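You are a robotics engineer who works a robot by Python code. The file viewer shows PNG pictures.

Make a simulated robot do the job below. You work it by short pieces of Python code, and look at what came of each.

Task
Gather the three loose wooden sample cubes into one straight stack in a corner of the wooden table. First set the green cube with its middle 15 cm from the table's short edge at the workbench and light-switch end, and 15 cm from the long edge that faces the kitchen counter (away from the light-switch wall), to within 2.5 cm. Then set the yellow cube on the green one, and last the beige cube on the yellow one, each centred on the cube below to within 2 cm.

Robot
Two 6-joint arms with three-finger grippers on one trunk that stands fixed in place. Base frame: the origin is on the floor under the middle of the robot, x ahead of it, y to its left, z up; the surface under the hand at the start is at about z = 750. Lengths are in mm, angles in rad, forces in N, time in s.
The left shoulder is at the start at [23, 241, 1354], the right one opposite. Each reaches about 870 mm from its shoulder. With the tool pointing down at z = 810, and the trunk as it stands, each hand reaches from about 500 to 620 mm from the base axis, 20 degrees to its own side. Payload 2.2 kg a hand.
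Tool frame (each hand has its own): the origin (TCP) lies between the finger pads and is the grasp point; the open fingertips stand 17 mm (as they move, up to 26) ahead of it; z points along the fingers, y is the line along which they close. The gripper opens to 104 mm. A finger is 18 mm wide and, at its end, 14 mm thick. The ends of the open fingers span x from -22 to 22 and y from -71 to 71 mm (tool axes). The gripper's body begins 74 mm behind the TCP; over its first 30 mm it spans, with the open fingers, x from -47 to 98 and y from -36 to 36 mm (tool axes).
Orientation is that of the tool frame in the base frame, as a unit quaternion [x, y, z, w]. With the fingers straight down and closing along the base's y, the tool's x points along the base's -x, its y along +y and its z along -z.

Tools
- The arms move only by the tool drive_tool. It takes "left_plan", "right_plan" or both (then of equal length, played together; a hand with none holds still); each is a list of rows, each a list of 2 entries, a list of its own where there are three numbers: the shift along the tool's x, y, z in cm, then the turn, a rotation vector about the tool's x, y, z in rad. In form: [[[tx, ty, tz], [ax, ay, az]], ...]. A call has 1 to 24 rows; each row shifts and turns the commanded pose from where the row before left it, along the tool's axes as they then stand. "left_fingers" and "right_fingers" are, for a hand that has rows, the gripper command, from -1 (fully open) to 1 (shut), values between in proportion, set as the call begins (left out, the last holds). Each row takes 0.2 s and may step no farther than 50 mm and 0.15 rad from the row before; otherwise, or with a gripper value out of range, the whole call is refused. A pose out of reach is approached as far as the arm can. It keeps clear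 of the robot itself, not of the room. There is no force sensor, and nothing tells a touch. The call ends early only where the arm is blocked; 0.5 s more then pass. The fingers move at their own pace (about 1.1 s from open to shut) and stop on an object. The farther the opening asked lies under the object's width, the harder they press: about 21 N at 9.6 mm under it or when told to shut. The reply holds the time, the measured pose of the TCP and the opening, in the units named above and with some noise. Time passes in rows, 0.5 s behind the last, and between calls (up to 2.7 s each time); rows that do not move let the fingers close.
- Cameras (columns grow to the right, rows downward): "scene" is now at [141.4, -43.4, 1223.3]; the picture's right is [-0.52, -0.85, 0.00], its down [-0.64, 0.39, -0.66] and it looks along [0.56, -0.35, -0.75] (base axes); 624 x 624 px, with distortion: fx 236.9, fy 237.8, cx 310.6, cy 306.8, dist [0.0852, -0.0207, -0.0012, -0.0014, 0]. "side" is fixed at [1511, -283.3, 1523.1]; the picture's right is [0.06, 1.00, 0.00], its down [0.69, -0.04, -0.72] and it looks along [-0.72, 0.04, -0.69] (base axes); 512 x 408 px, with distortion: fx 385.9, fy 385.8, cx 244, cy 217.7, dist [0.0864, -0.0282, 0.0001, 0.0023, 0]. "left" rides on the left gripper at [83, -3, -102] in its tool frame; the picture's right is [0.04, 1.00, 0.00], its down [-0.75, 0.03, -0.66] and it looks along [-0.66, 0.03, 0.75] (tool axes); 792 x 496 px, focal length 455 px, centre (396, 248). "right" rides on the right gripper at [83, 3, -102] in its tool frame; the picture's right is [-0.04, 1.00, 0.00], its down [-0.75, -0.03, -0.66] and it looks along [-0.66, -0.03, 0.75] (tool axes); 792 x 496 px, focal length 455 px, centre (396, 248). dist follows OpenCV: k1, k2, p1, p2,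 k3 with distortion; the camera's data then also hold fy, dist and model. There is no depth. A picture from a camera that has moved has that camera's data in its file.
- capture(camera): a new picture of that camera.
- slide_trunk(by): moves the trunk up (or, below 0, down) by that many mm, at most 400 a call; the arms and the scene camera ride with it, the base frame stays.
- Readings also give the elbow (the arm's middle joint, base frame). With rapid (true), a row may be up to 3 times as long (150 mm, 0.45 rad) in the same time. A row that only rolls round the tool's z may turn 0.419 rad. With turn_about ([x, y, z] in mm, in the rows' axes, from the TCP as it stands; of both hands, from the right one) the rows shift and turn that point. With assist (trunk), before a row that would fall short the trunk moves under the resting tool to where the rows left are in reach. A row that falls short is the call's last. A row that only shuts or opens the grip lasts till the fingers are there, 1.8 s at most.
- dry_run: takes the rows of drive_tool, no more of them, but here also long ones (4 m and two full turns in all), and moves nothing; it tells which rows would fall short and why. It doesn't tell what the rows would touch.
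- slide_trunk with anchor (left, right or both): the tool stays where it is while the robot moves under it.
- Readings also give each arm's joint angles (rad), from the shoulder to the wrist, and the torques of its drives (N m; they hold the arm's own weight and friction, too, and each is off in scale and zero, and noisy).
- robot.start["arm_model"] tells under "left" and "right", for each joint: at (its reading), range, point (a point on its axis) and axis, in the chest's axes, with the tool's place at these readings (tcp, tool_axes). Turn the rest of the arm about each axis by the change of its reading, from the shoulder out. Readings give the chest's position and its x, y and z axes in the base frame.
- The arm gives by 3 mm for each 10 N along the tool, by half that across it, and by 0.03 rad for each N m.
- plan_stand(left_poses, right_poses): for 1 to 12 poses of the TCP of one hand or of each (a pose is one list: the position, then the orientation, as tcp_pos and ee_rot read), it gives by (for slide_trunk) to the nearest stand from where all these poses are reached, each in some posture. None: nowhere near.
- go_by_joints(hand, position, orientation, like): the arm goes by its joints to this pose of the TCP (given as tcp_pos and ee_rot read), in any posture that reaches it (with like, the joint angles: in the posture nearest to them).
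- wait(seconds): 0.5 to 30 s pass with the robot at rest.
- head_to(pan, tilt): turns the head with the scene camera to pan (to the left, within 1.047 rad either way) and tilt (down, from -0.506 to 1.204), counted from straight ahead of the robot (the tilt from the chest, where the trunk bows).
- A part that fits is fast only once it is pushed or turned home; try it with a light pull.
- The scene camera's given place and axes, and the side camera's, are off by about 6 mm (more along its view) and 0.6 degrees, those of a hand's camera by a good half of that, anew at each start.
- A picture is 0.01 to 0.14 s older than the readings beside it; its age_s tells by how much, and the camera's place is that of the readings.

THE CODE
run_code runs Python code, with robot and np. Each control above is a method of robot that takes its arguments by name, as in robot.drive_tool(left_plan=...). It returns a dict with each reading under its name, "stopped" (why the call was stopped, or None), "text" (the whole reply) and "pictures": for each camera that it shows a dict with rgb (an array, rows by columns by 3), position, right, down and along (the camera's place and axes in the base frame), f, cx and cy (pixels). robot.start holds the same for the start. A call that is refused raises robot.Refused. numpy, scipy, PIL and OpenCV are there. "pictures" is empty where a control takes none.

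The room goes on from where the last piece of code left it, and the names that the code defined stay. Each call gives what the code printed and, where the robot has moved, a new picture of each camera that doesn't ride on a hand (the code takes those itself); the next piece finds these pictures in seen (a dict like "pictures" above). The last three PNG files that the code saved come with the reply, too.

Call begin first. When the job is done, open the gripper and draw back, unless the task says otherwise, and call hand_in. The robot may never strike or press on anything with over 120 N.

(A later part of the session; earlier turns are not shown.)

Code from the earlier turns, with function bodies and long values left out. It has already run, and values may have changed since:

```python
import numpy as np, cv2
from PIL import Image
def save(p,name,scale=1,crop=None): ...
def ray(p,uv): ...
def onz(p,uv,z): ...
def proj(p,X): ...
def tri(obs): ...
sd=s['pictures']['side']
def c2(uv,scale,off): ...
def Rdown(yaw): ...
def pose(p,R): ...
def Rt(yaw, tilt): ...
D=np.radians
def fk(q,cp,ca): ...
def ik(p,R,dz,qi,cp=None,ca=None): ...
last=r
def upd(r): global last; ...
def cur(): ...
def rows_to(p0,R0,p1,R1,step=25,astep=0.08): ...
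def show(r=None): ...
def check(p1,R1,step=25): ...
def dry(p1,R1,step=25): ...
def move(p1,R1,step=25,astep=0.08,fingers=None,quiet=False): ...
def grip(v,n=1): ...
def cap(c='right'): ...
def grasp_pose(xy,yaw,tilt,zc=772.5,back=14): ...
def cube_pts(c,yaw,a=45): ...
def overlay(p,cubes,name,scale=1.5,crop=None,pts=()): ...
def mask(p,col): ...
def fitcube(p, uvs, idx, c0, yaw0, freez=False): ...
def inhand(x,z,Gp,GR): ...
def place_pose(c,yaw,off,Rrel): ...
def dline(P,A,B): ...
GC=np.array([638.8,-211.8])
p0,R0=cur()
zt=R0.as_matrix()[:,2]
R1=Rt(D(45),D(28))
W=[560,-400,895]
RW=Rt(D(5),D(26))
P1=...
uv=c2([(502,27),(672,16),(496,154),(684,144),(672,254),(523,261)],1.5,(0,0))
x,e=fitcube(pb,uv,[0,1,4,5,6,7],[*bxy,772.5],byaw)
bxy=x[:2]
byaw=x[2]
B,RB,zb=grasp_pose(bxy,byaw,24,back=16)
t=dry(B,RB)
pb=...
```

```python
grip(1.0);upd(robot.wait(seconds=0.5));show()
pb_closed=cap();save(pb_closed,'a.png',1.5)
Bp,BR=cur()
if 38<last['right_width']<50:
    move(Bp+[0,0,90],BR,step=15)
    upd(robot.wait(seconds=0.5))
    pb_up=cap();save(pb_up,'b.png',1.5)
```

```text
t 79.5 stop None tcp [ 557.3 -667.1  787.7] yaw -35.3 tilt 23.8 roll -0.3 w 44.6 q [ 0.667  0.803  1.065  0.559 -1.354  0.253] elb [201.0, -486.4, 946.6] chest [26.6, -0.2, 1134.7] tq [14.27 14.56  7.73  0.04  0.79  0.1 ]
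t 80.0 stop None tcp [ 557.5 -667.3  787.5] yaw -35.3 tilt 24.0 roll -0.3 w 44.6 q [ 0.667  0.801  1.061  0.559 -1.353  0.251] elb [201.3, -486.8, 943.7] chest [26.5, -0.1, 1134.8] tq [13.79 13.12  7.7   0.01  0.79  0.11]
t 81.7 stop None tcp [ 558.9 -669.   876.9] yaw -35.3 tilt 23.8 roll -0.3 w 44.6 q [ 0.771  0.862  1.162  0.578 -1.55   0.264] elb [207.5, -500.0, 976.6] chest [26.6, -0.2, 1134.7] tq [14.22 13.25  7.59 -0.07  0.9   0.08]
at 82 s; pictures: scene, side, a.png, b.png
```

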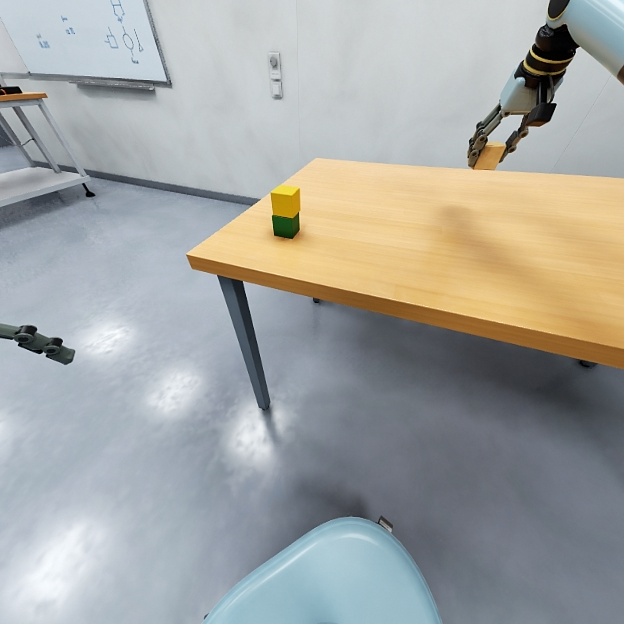

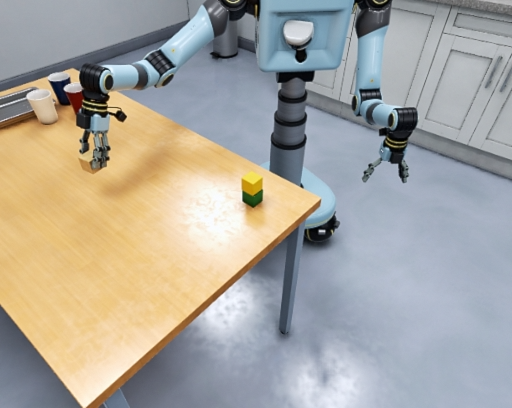

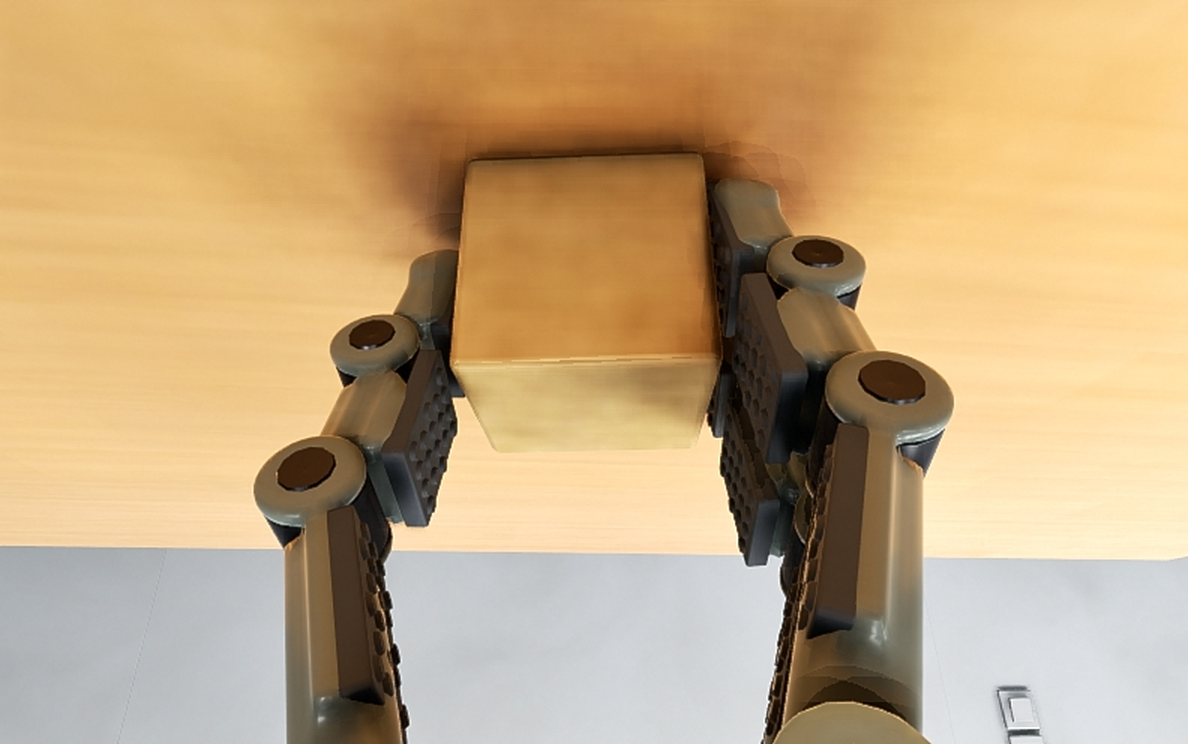

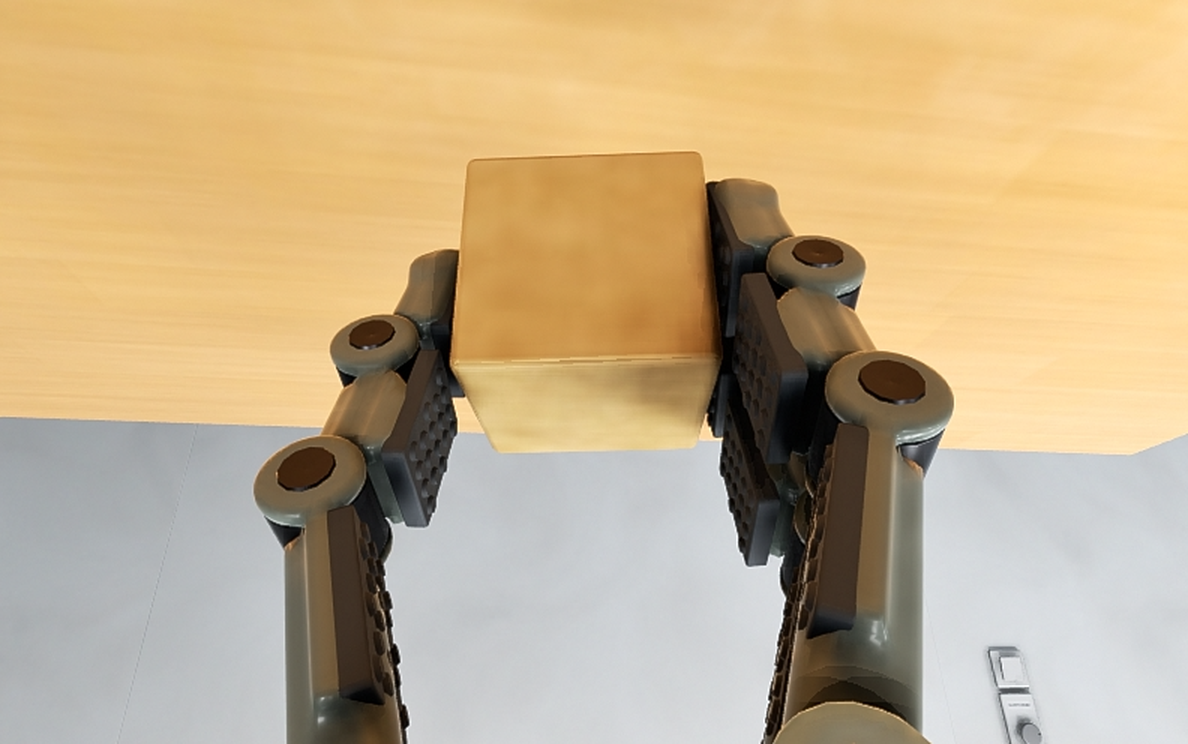

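```python
uv=c2([(467,160),(702,152),(449,364),(721,356),(696,447),(495,452)],1.5,(0,0))
x,e=fitcube(pb_closed,uv,[0,1,4,5,6,7],[*bxy,772.5],byaw);print(x,e,fitcube(pb_closed,uv,[0,1,4,5,6,7],[*bxy,772.5],byaw,True))
offb,Rrelb=inhand(x,772.5,Bp,BR);print(offb)
YC=np.array([638.3,-212.5])
PB,PBR=place_pose([*YC,862.5],45.2,offb,Rrelb);print(PB)
W=[590,-400,915];RW=Rt(D(5),D(24))
check(W,RW);t=dry(W,RW)
if 'every row' in t:
    move(W,RW,step=22)
    P1=PB+[0,0,35]
    check(P1,PBR);t=dry(P1,PBR)
    if 'every row' in t:
        move(P1,PBR,step=18)
        upd(robot.wait(seconds=1.0));show()
        ph=cap();overlay(ph,[([*YC,817.5],45.2)],'a.png')
        save(cap('scene'),'b.png',6,(220,120,360,250))
```

```text
[ 564.36  -674.008  -35.093] 3.352889056387937 (array([ 562.349, -672.462,  -35.068,  774.335]), np.float64(1.612079903206748))
[-2.567 -1.443 17.561]
[ 630.531 -218.131  877.5  ]
   0.0 [ 0.71  0.84  1.33  0.62 -1.61  0.25] [ 203. -496.  963.]
   0.0 [ 0.7   0.79  1.46  0.64 -1.68  0.21] [ 207. -485.  950.]
   0.0 [ 0.7   0.72  1.55  0.64 -1.75  0.15] [ 217. -467.  937.]
   0.0 [ 0.72  0.62  1.63  0.61 -1.82  0.08] [ 233. -441.  924.]
   0.0 [ 0.75  0.51  1.67  0.56 -1.89 -0.02] [ 253. -408.  914.]
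every row is in reach
t 85.3 stop None tcp [ 588.3 -400.2  917.6] yaw 5.4 tilt 24.4 roll 0.0 w 44.6 q [ 0.752  0.517  1.686  0.572 -1.897 -0.012] elb [250.2, -414.6, 914.6] chest [26.5, -0.2, 1134.8] tq [16.09  7.22  7.54  0.23  0.87  0.05]
   0.0 [ 0.78  0.43  1.67  0.55 -1.92 -0.13] [ 265. -385.  909.]
   0.0 [ 0.8   0.34  1.65  0.51 -1.94 -0.25] [ 278. -357.  907.]
   0.0 [ 0.83  0.26  1.61  0.48 -1.96 -0.38] [ 291. -328.  907.]
   0.0 [ 0.87  0.17  1.56  0.44 -1.97 -0.5 ] [ 302. -300.  911.]
   0.0 [ 0.9   0.09  1.5   0.41 -1.98 -0.62] [ 313. -273.  918.]
every row is in reach
t 88.0 stop None tcp [ 629.6 -217.6  912.6] yaw 44.6 tilt 23.9 roll -0.3 w 44.6 q [ 0.904  0.091  1.501  0.4   -1.979 -0.614] elb [315.5, -269.8, 917.5] chest [26.5, -0.1, 1134.8] tq [18.3   0.86  8.45  0.66  0.75  0.1 ]
t 89.0 stop None tcp [ 629.6 -217.6  912.1] yaw 44.5 tilt 23.9 roll -0.3 w 44.6 q [ 0.902  0.091  1.501  0.4   -1.979 -0.614] elb [315.5, -269.8, 917.5] chest [26.6, 0.1, 1134.7] tq [18.71  0.83  8.13  0.6   0.59  0.1 ]
at 89 s; pictures: scene, side, a.png, b.png
```

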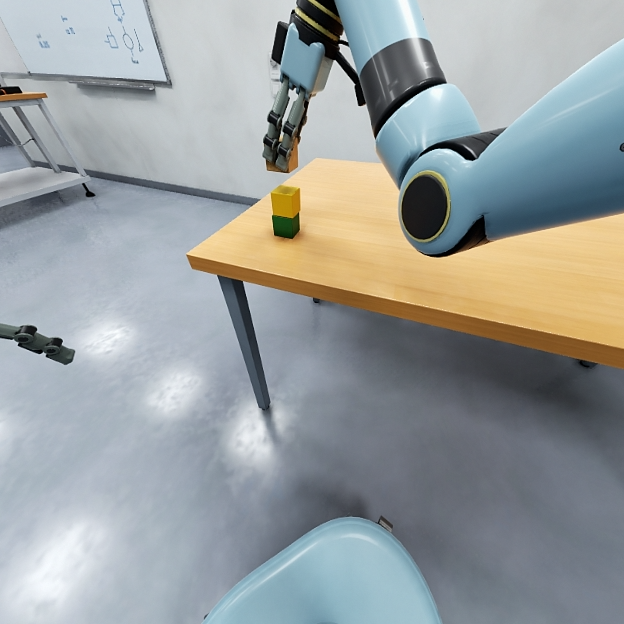

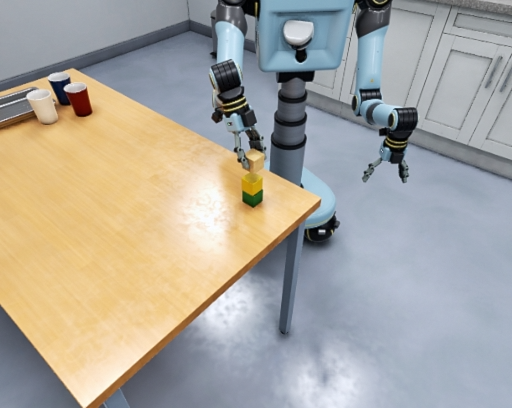

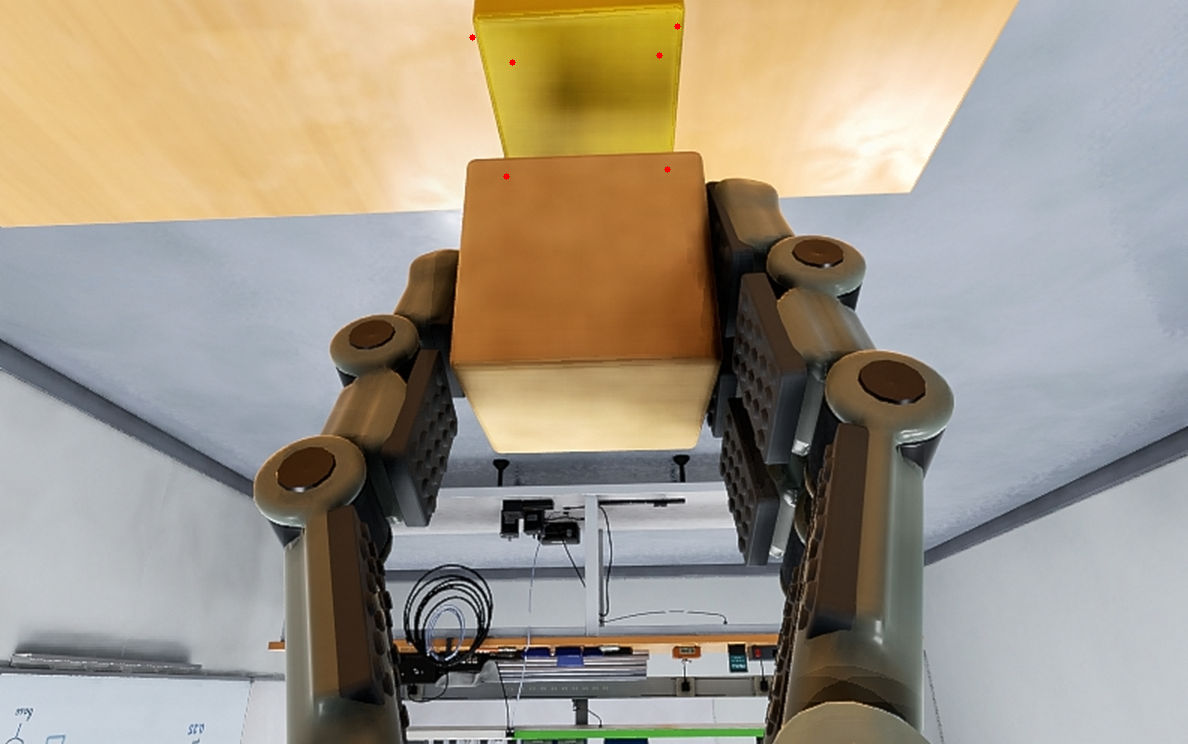

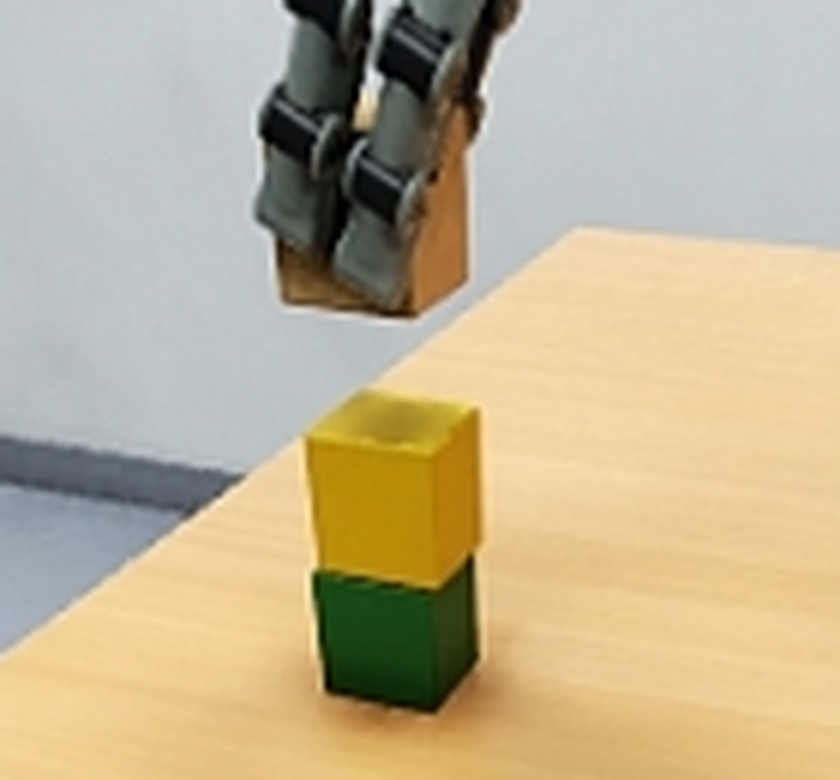

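```python
move(PB+[-0.7,-0.3,5],PBR,step=8)
upd(robot.wait(seconds=0.6));show()
ph=cap();overlay(ph,[],'a.png',2,(200,0,600,330))
save(cap('scene'),'b.png',7,(230,140,340,250))
save(cap('side'),'c.png',8,(210,130,300,220))
p0,R0=cur();print('beige centre',p0+R0.apply(offb))
```

```text
t 90.2 stop None tcp [ 631.7 -217.6  882.7] yaw 45.1 tilt 23.8 roll 0.1 w 44.6 q [ 0.859  0.094  1.475  0.401 -1.922 -0.642] elb [304.7, -274.4, 906.4] chest [26.6, 0.1, 1134.7] tq [18.14  0.27  8.37  0.53  0.82  0.09]
t 90.8 stop None tcp [ 631.7 -217.5  883. ] yaw 45.1 tilt 23.8 roll 0.1 w 44.6 q [ 0.859  0.094  1.475  0.401 -1.922 -0.642] elb [304.7, -274.4, 906.4] chest [26.6, 0.1, 1134.7] tq [18.8   0.55  8.69  0.62  0.67  0.18]
beige centre [ 639.359 -211.817  867.963]
at 91 s; pictures: scene, side, a.png, b.png, c.png
```

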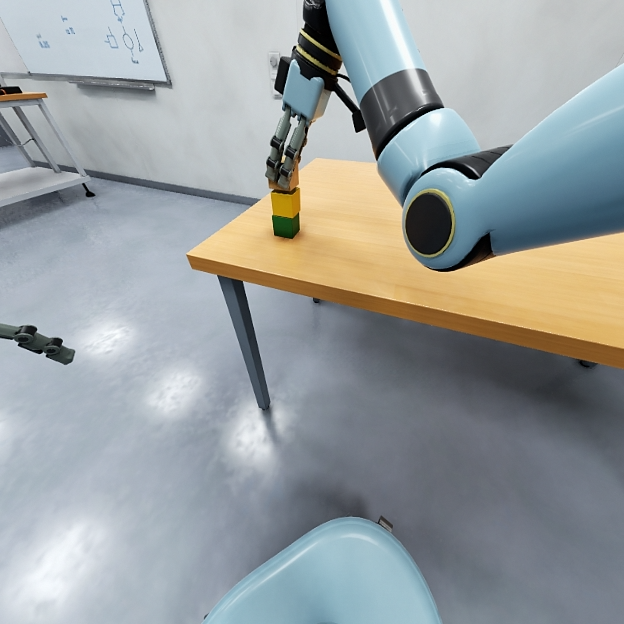

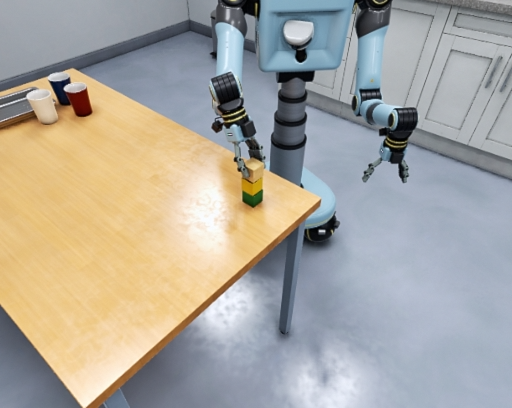

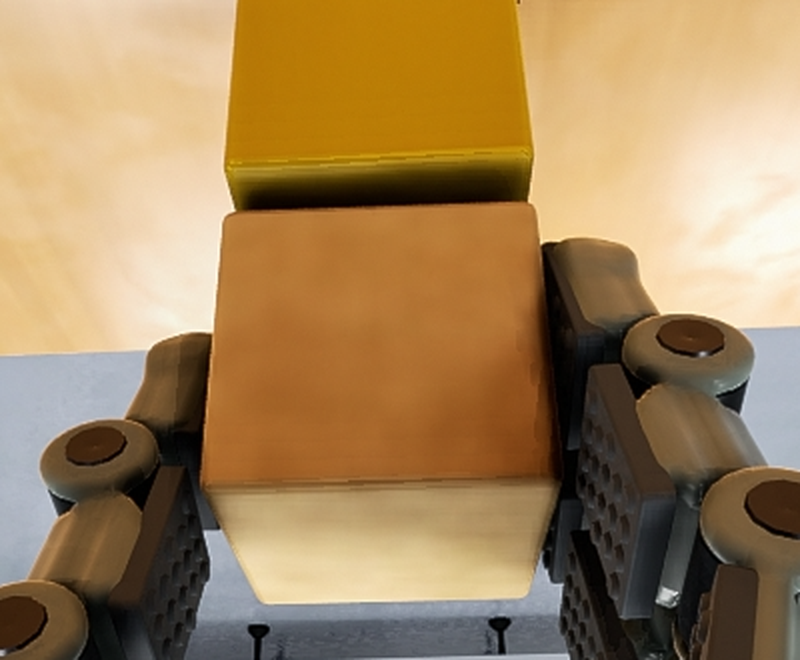

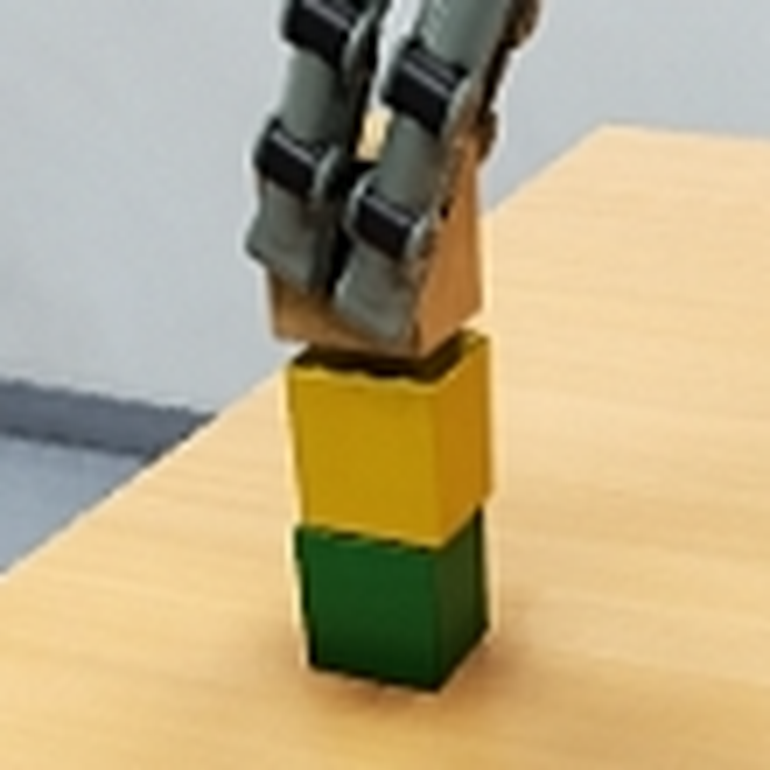

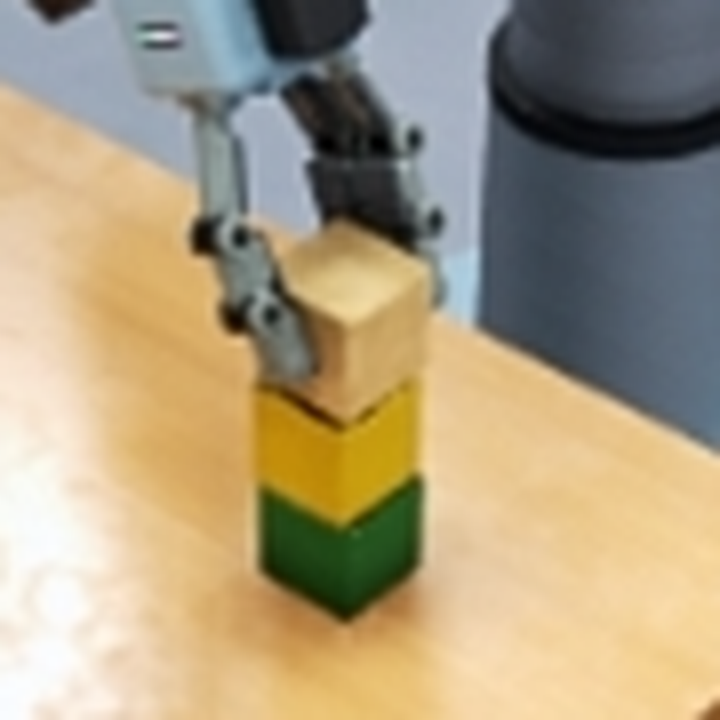

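```python
p0,R0=cur()
rows=rows_to(p0,R0,p0+[-1.8,-1.8,-1],R0,step=3)+rows_to(p0,R0,p0+[0,0,-5],R0,step=2)
upd(robot.drive_tool(right_plan=rows))
upd(robot.wait(seconds=0.6));show()
ph=cap();overlay(ph,[],'a.png',2,(200,0,600,330))
save(cap('scene'),'b.png',7,(230,140,340,250))
p0,R0=cur();print('beige centre',p0+R0.apply(offb))
```

```text
t 93.0 stop None tcp [ 628.9 -220.7  876.8] yaw 45.0 tilt 23.9 roll 0.1 w 44.6 q [ 0.845  0.101  1.484  0.407 -1.913 -0.644] elb [299.9, -276.6, 902.5] chest [26.2, 0.2, 1134.8] tq [16.63  1.13  6.95  0.45  0.46  0.16]
beige centre [ 636.595 -215.015  861.782]
at 93 s; pictures: scene, side, a.png, b.png
```

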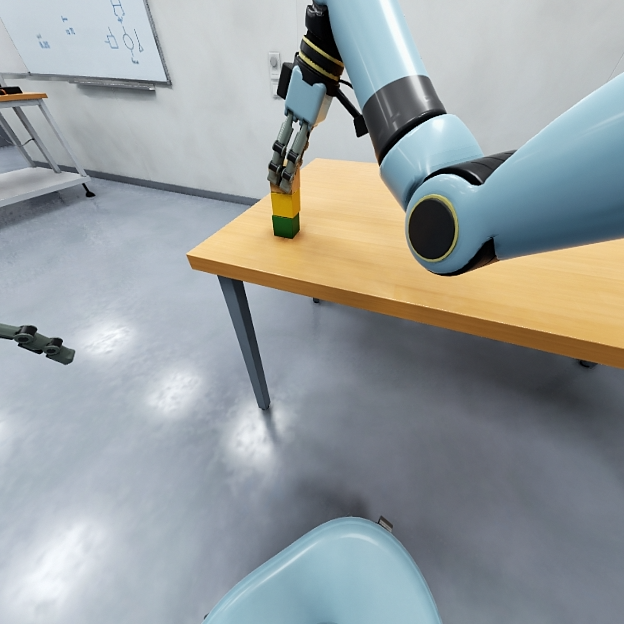

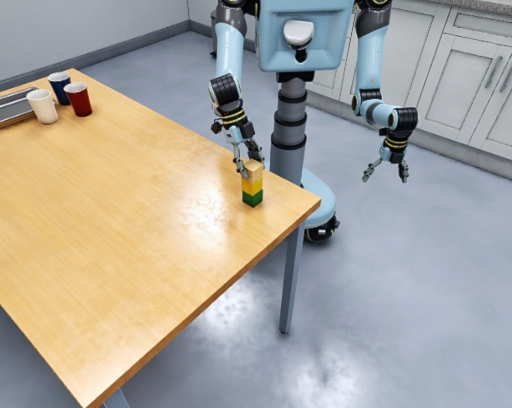

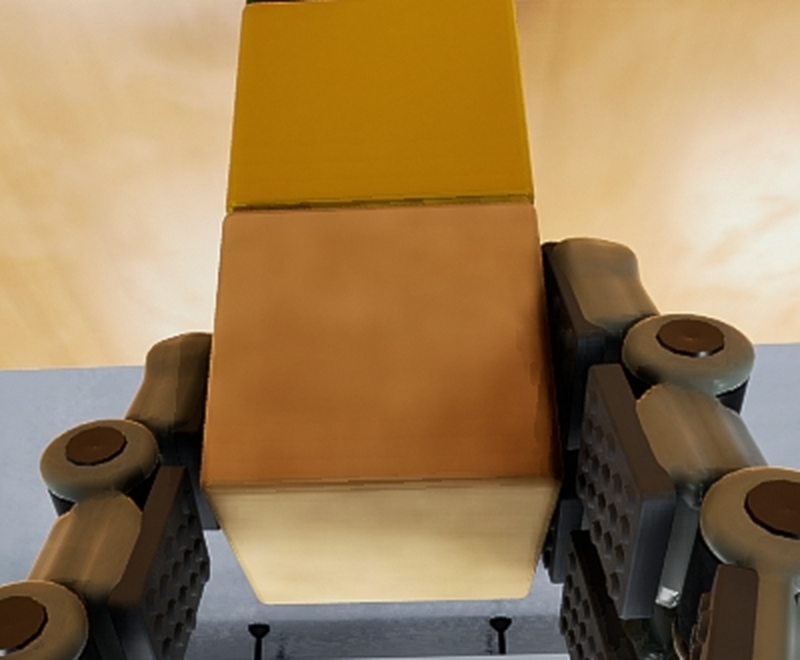

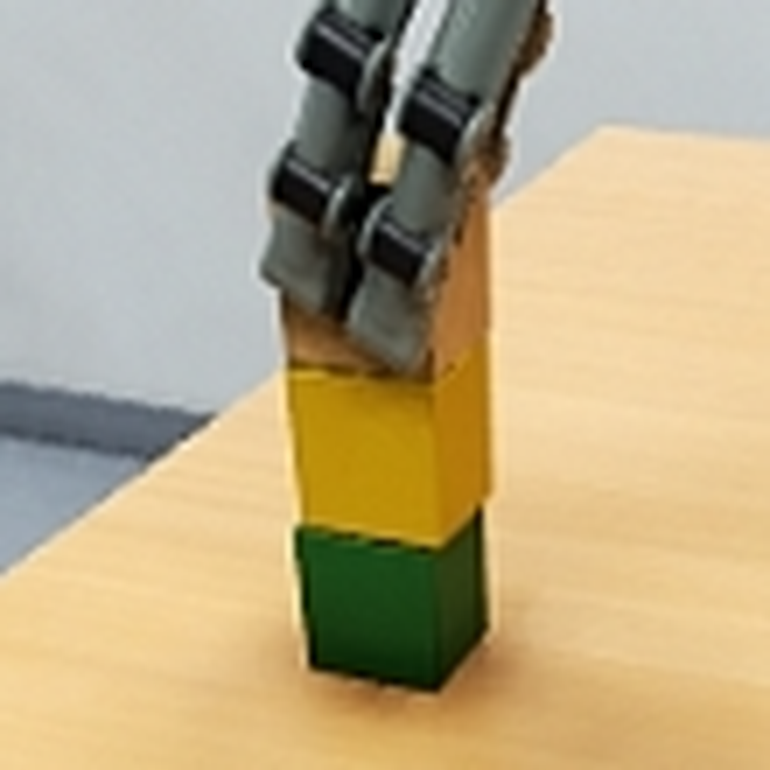

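```python
grip(-1.0)
p0,R0=cur()
P1=p0+[-55,-55,45];R1=Rt(D(45),D(34))
check(P1,R1);t=dry(P1,R1)
if 'every row' in t:
    move(P1,R1,step=14)
    upd(robot.wait(seconds=1.0));show()
    pf=cap();save(pf,'a.png',1.5)
    save(cap('scene'),'b.png',7,(230,140,340,250))
```

```text
t 94.0 stop None tcp [ 629.4 -221.2  876. ] yaw 45.0 tilt 23.8 roll 0.0 w 103.7 q [ 0.841  0.101  1.484  0.408 -1.911 -0.646] elb [299.6, -273.7, 900.7] chest [26.6, 0.1, 1134.7] tq [18.42  0.94  7.69  0.58  0.61  0.1 ]
   0.0 [ 0.81  0.15  1.55  0.48 -1.92 -0.62] [ 291. -292.  896.]
   0.0 [ 0.78  0.2   1.62  0.57 -1.92 -0.58] [ 282. -310.  892.]
   0.0 [ 0.76  0.26  1.68  0.66 -1.91 -0.55] [ 272. -330.  889.]
   0.0 [ 0.73  0.33  1.74  0.75 -1.89 -0.51] [ 262. -352.  888.]
   0.0 [ 0.7   0.4   1.79  0.85 -1.86 -0.47] [ 250. -375.  890.]
every row is in reach
t 95.9 stop None tcp [ 572.8 -276.7  919.1] yaw 45.2 tilt 34.2 roll -0.2 w 103.7 q [ 0.696  0.407  1.794  0.855 -1.855 -0.466] elb [246.6, -377.1, 888.6] chest [26.7, 0.2, 1134.7] tq [15.46  4.73  6.73  0.67  0.78  0.06]
t 96.9 stop None tcp [ 573.2 -276.9  918.6] yaw 45.3 tilt 34.3 roll -0.0 w 103.7 q [ 0.696  0.405  1.791  0.853 -1.855 -0.469] elb [246.6, -377.1, 888.6] chest [26.5, 0.0, 1134.7] tq [15.08  4.58  7.57  0.52  0.92  0.14]
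at 97 s; pictures: scene, side, a.png, b.png
```

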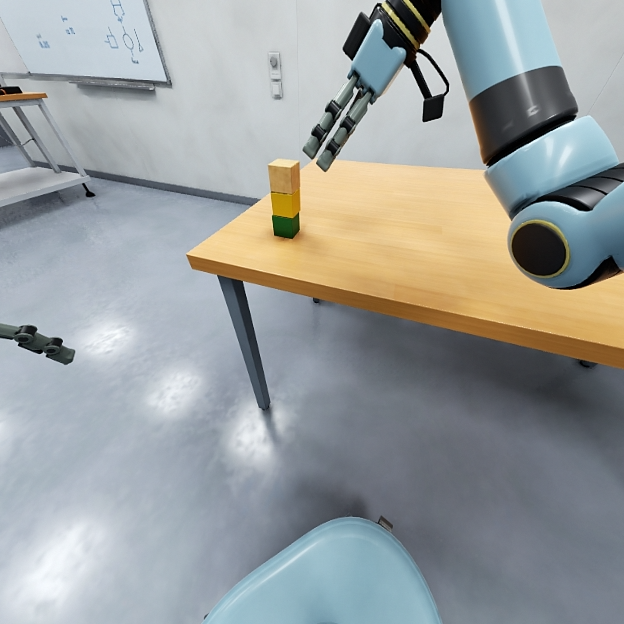

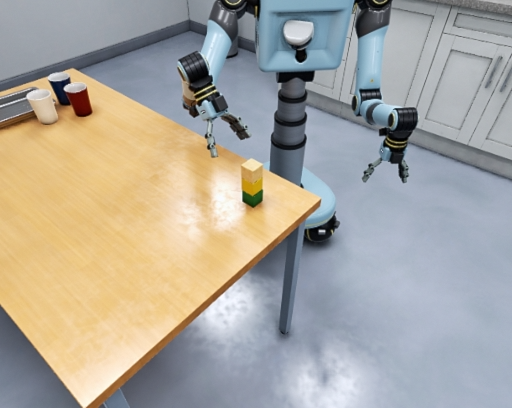

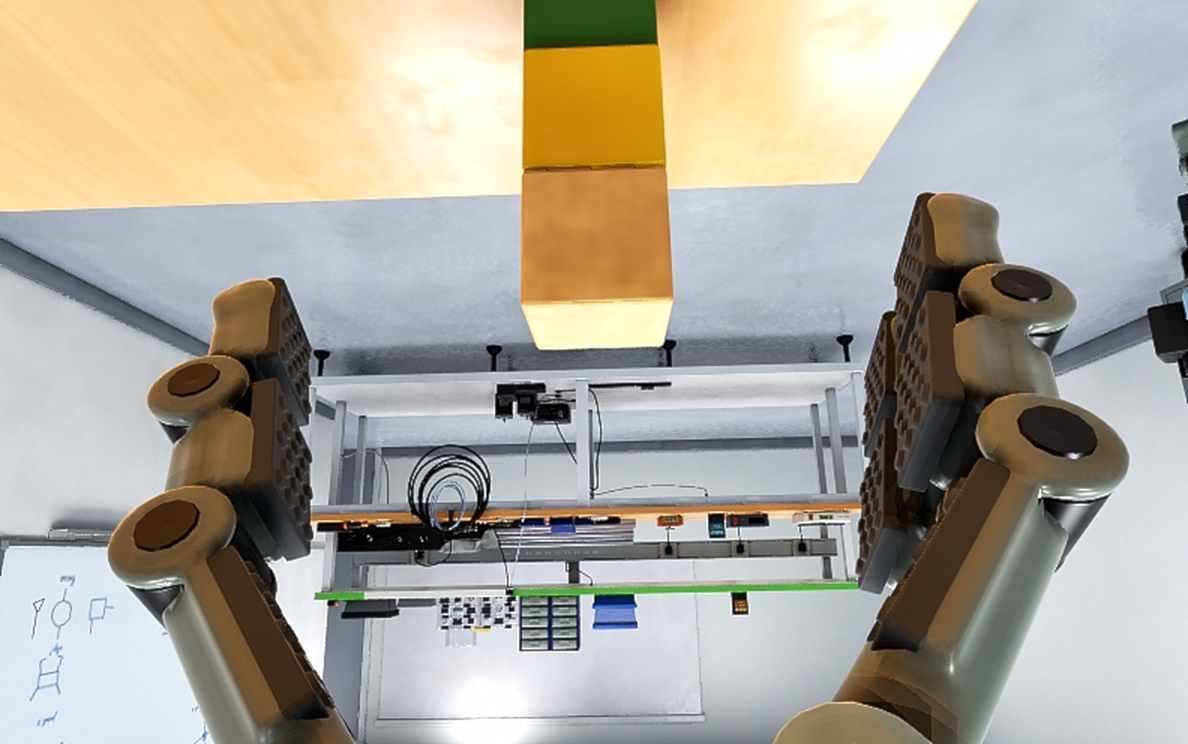

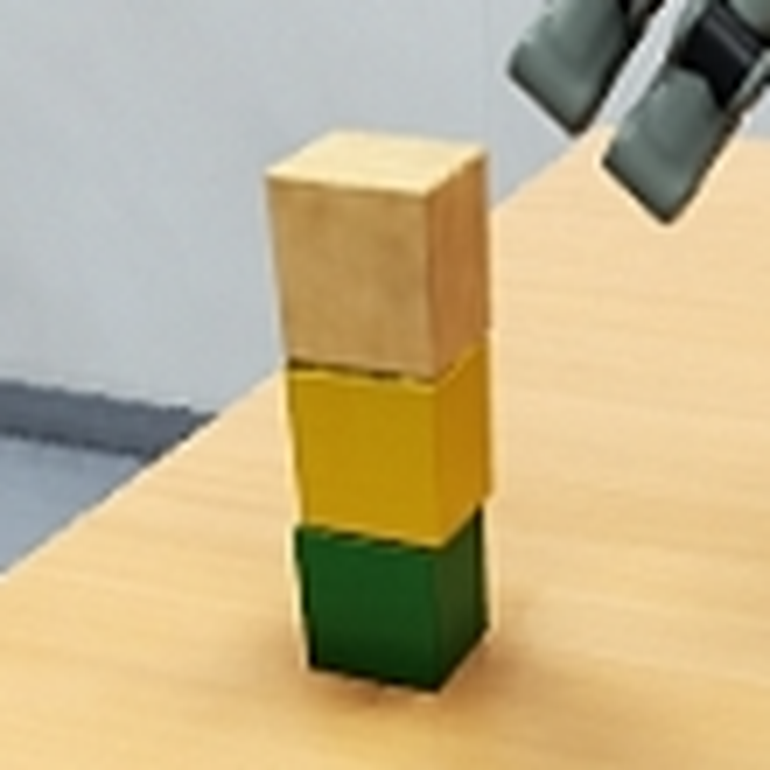

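```python
P1=[520,-400,920];R1=Rt(D(40),D(28))
check(P1,R1);t=dry(P1,R1)
if 'every row' in t: move(P1,R1,step=20)
upd(robot.wait(seconds=5));show()
pf=cap();overlay(pf,[([*GC,772.5],45.3),([*YC,817.5],45.2),([637,-214,862.5],45.2)],'a.png')
ps=cap('side');save(ps,'b.png',7,(210,140,340,230))
a=np.hstack([sd['rgb'][50:150,0:130],ps['rgb'][50:150,0:130]])
Image.fromarray(a).resize((1040,400),Image.LANCZOS).save('c.png')
```

```text
0.0 [ 0.67  0.49  1.8   0.92 -1.84 -0.45] [ 235. -403.  895.]
   0.0 [ 0.65  0.58  1.81  0.98 -1.82 -0.43] [ 222. -428.  903.]
   0.0 [ 0.62  0.66  1.82  1.05 -1.8  -0.41] [ 207. -452.  913.]
   0.0 [ 0.59  0.75  1.81  1.11 -1.77 -0.4 ] [ 191. -475.  926.]
   0.0 [ 0.56  0.84  1.81  1.18 -1.73 -0.4 ] [ 174. -497.  942.]
every row is in reach
t 98.7 stop None tcp [ 520.7 -399.8  923.3] yaw 40.0 tilt 28.1 roll 0.3 w 103.7 q [ 0.569  0.841  1.803  1.18  -1.742 -0.396] elb [177.1, -497.3, 941.2] chest [26.3, -0.2, 1134.8] tq [12.01 10.17  5.34  0.55  0.76  0.07]
t 103.7 stop None tcp [ 520.9 -399.3  923.1] yaw 40.1 tilt 27.9 roll 0.3 w 103.7 q [ 0.571  0.838  1.803  1.176 -1.745 -0.396] elb [176.8, -494.4, 943.3] chest [26.5, 0.0, 1134.7] tq [11.74 10.56  5.62  0.54  0.8   0.19]
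at 104 s; pictures: scene, side, a.png, b.png, c.png
```

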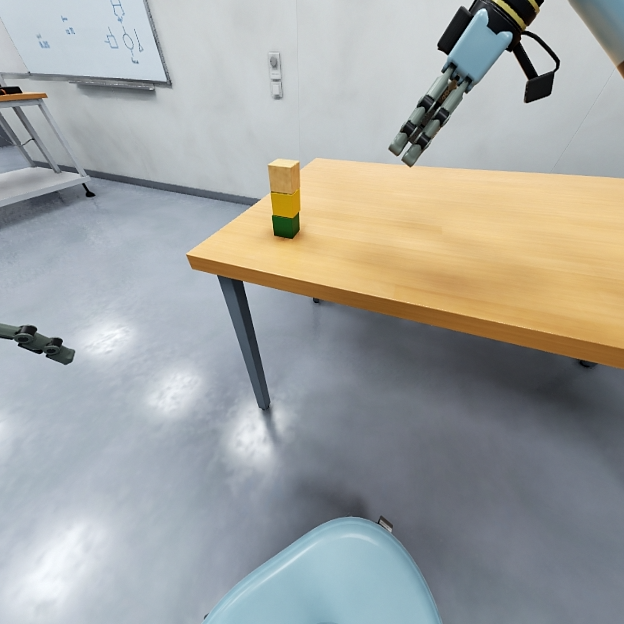

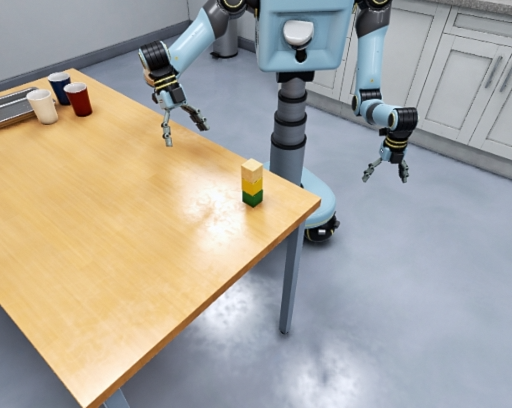

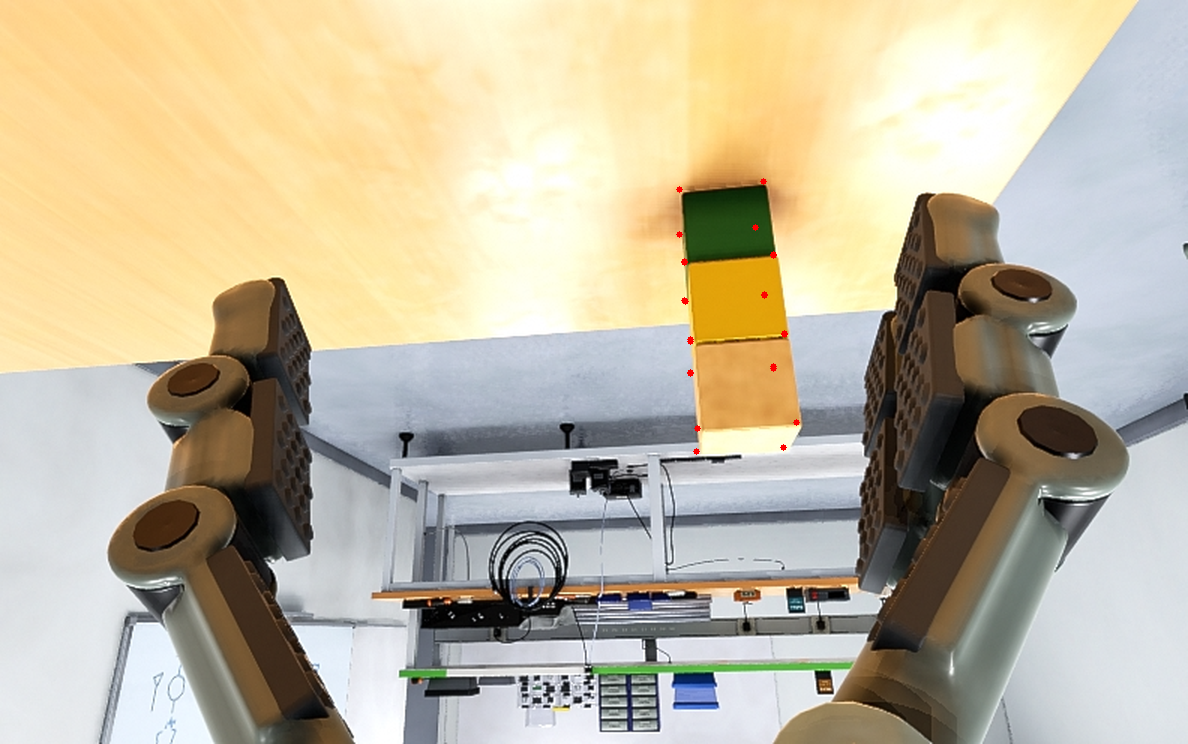

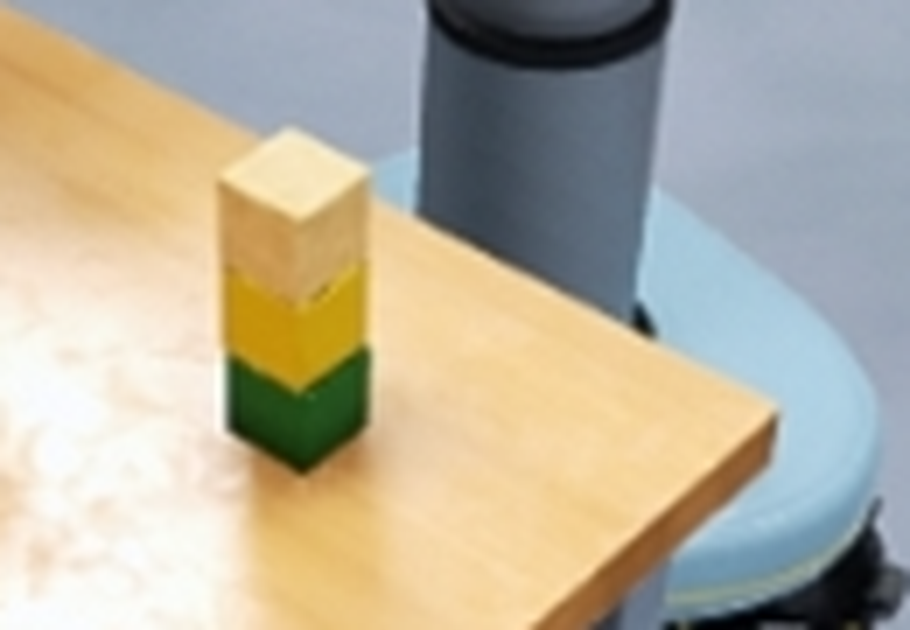

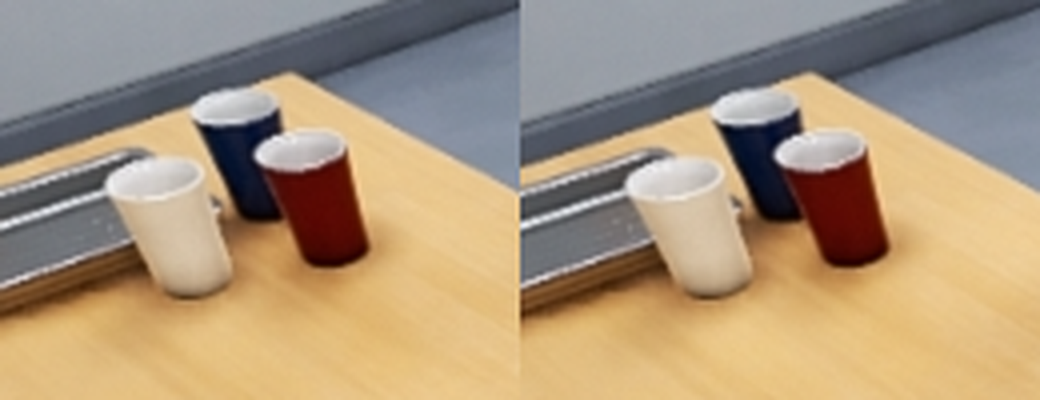

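```python
Bm=onz(ps,c2([(226,428),(370,424)],7,(210,140)),750).mean(0)
E=onz(ps,c2([(778,410),(0,8),(525,628)],7,(210,140)),750)
print('side: long',dline(Bm,E[0],E[1]),'short',dline(Bm,E[0],E[2]))
F=onz(pf,c2([(682,192),(767,184)],1.5,(0,0)),750);Bm=F.mean(0)+22.5*np.array([.7071,.7071,0])
E=onz(pf,c2([(0,373),(890,308),(1138,0),(996,201)],1.5,(0,0)),750)
print('hand: long',dline(Bm,E[2],E[3]),'short',dline(Bm,E[0],E[1]))
```

```text
side: long 145.2597586072484 short 147.44209169103462
hand: long 153.88496419676133 short 148.10863755547575
at 104 s; pictures: none, as the robot has not moved
```

Request:
hand_in()

```text
Handed in.
```

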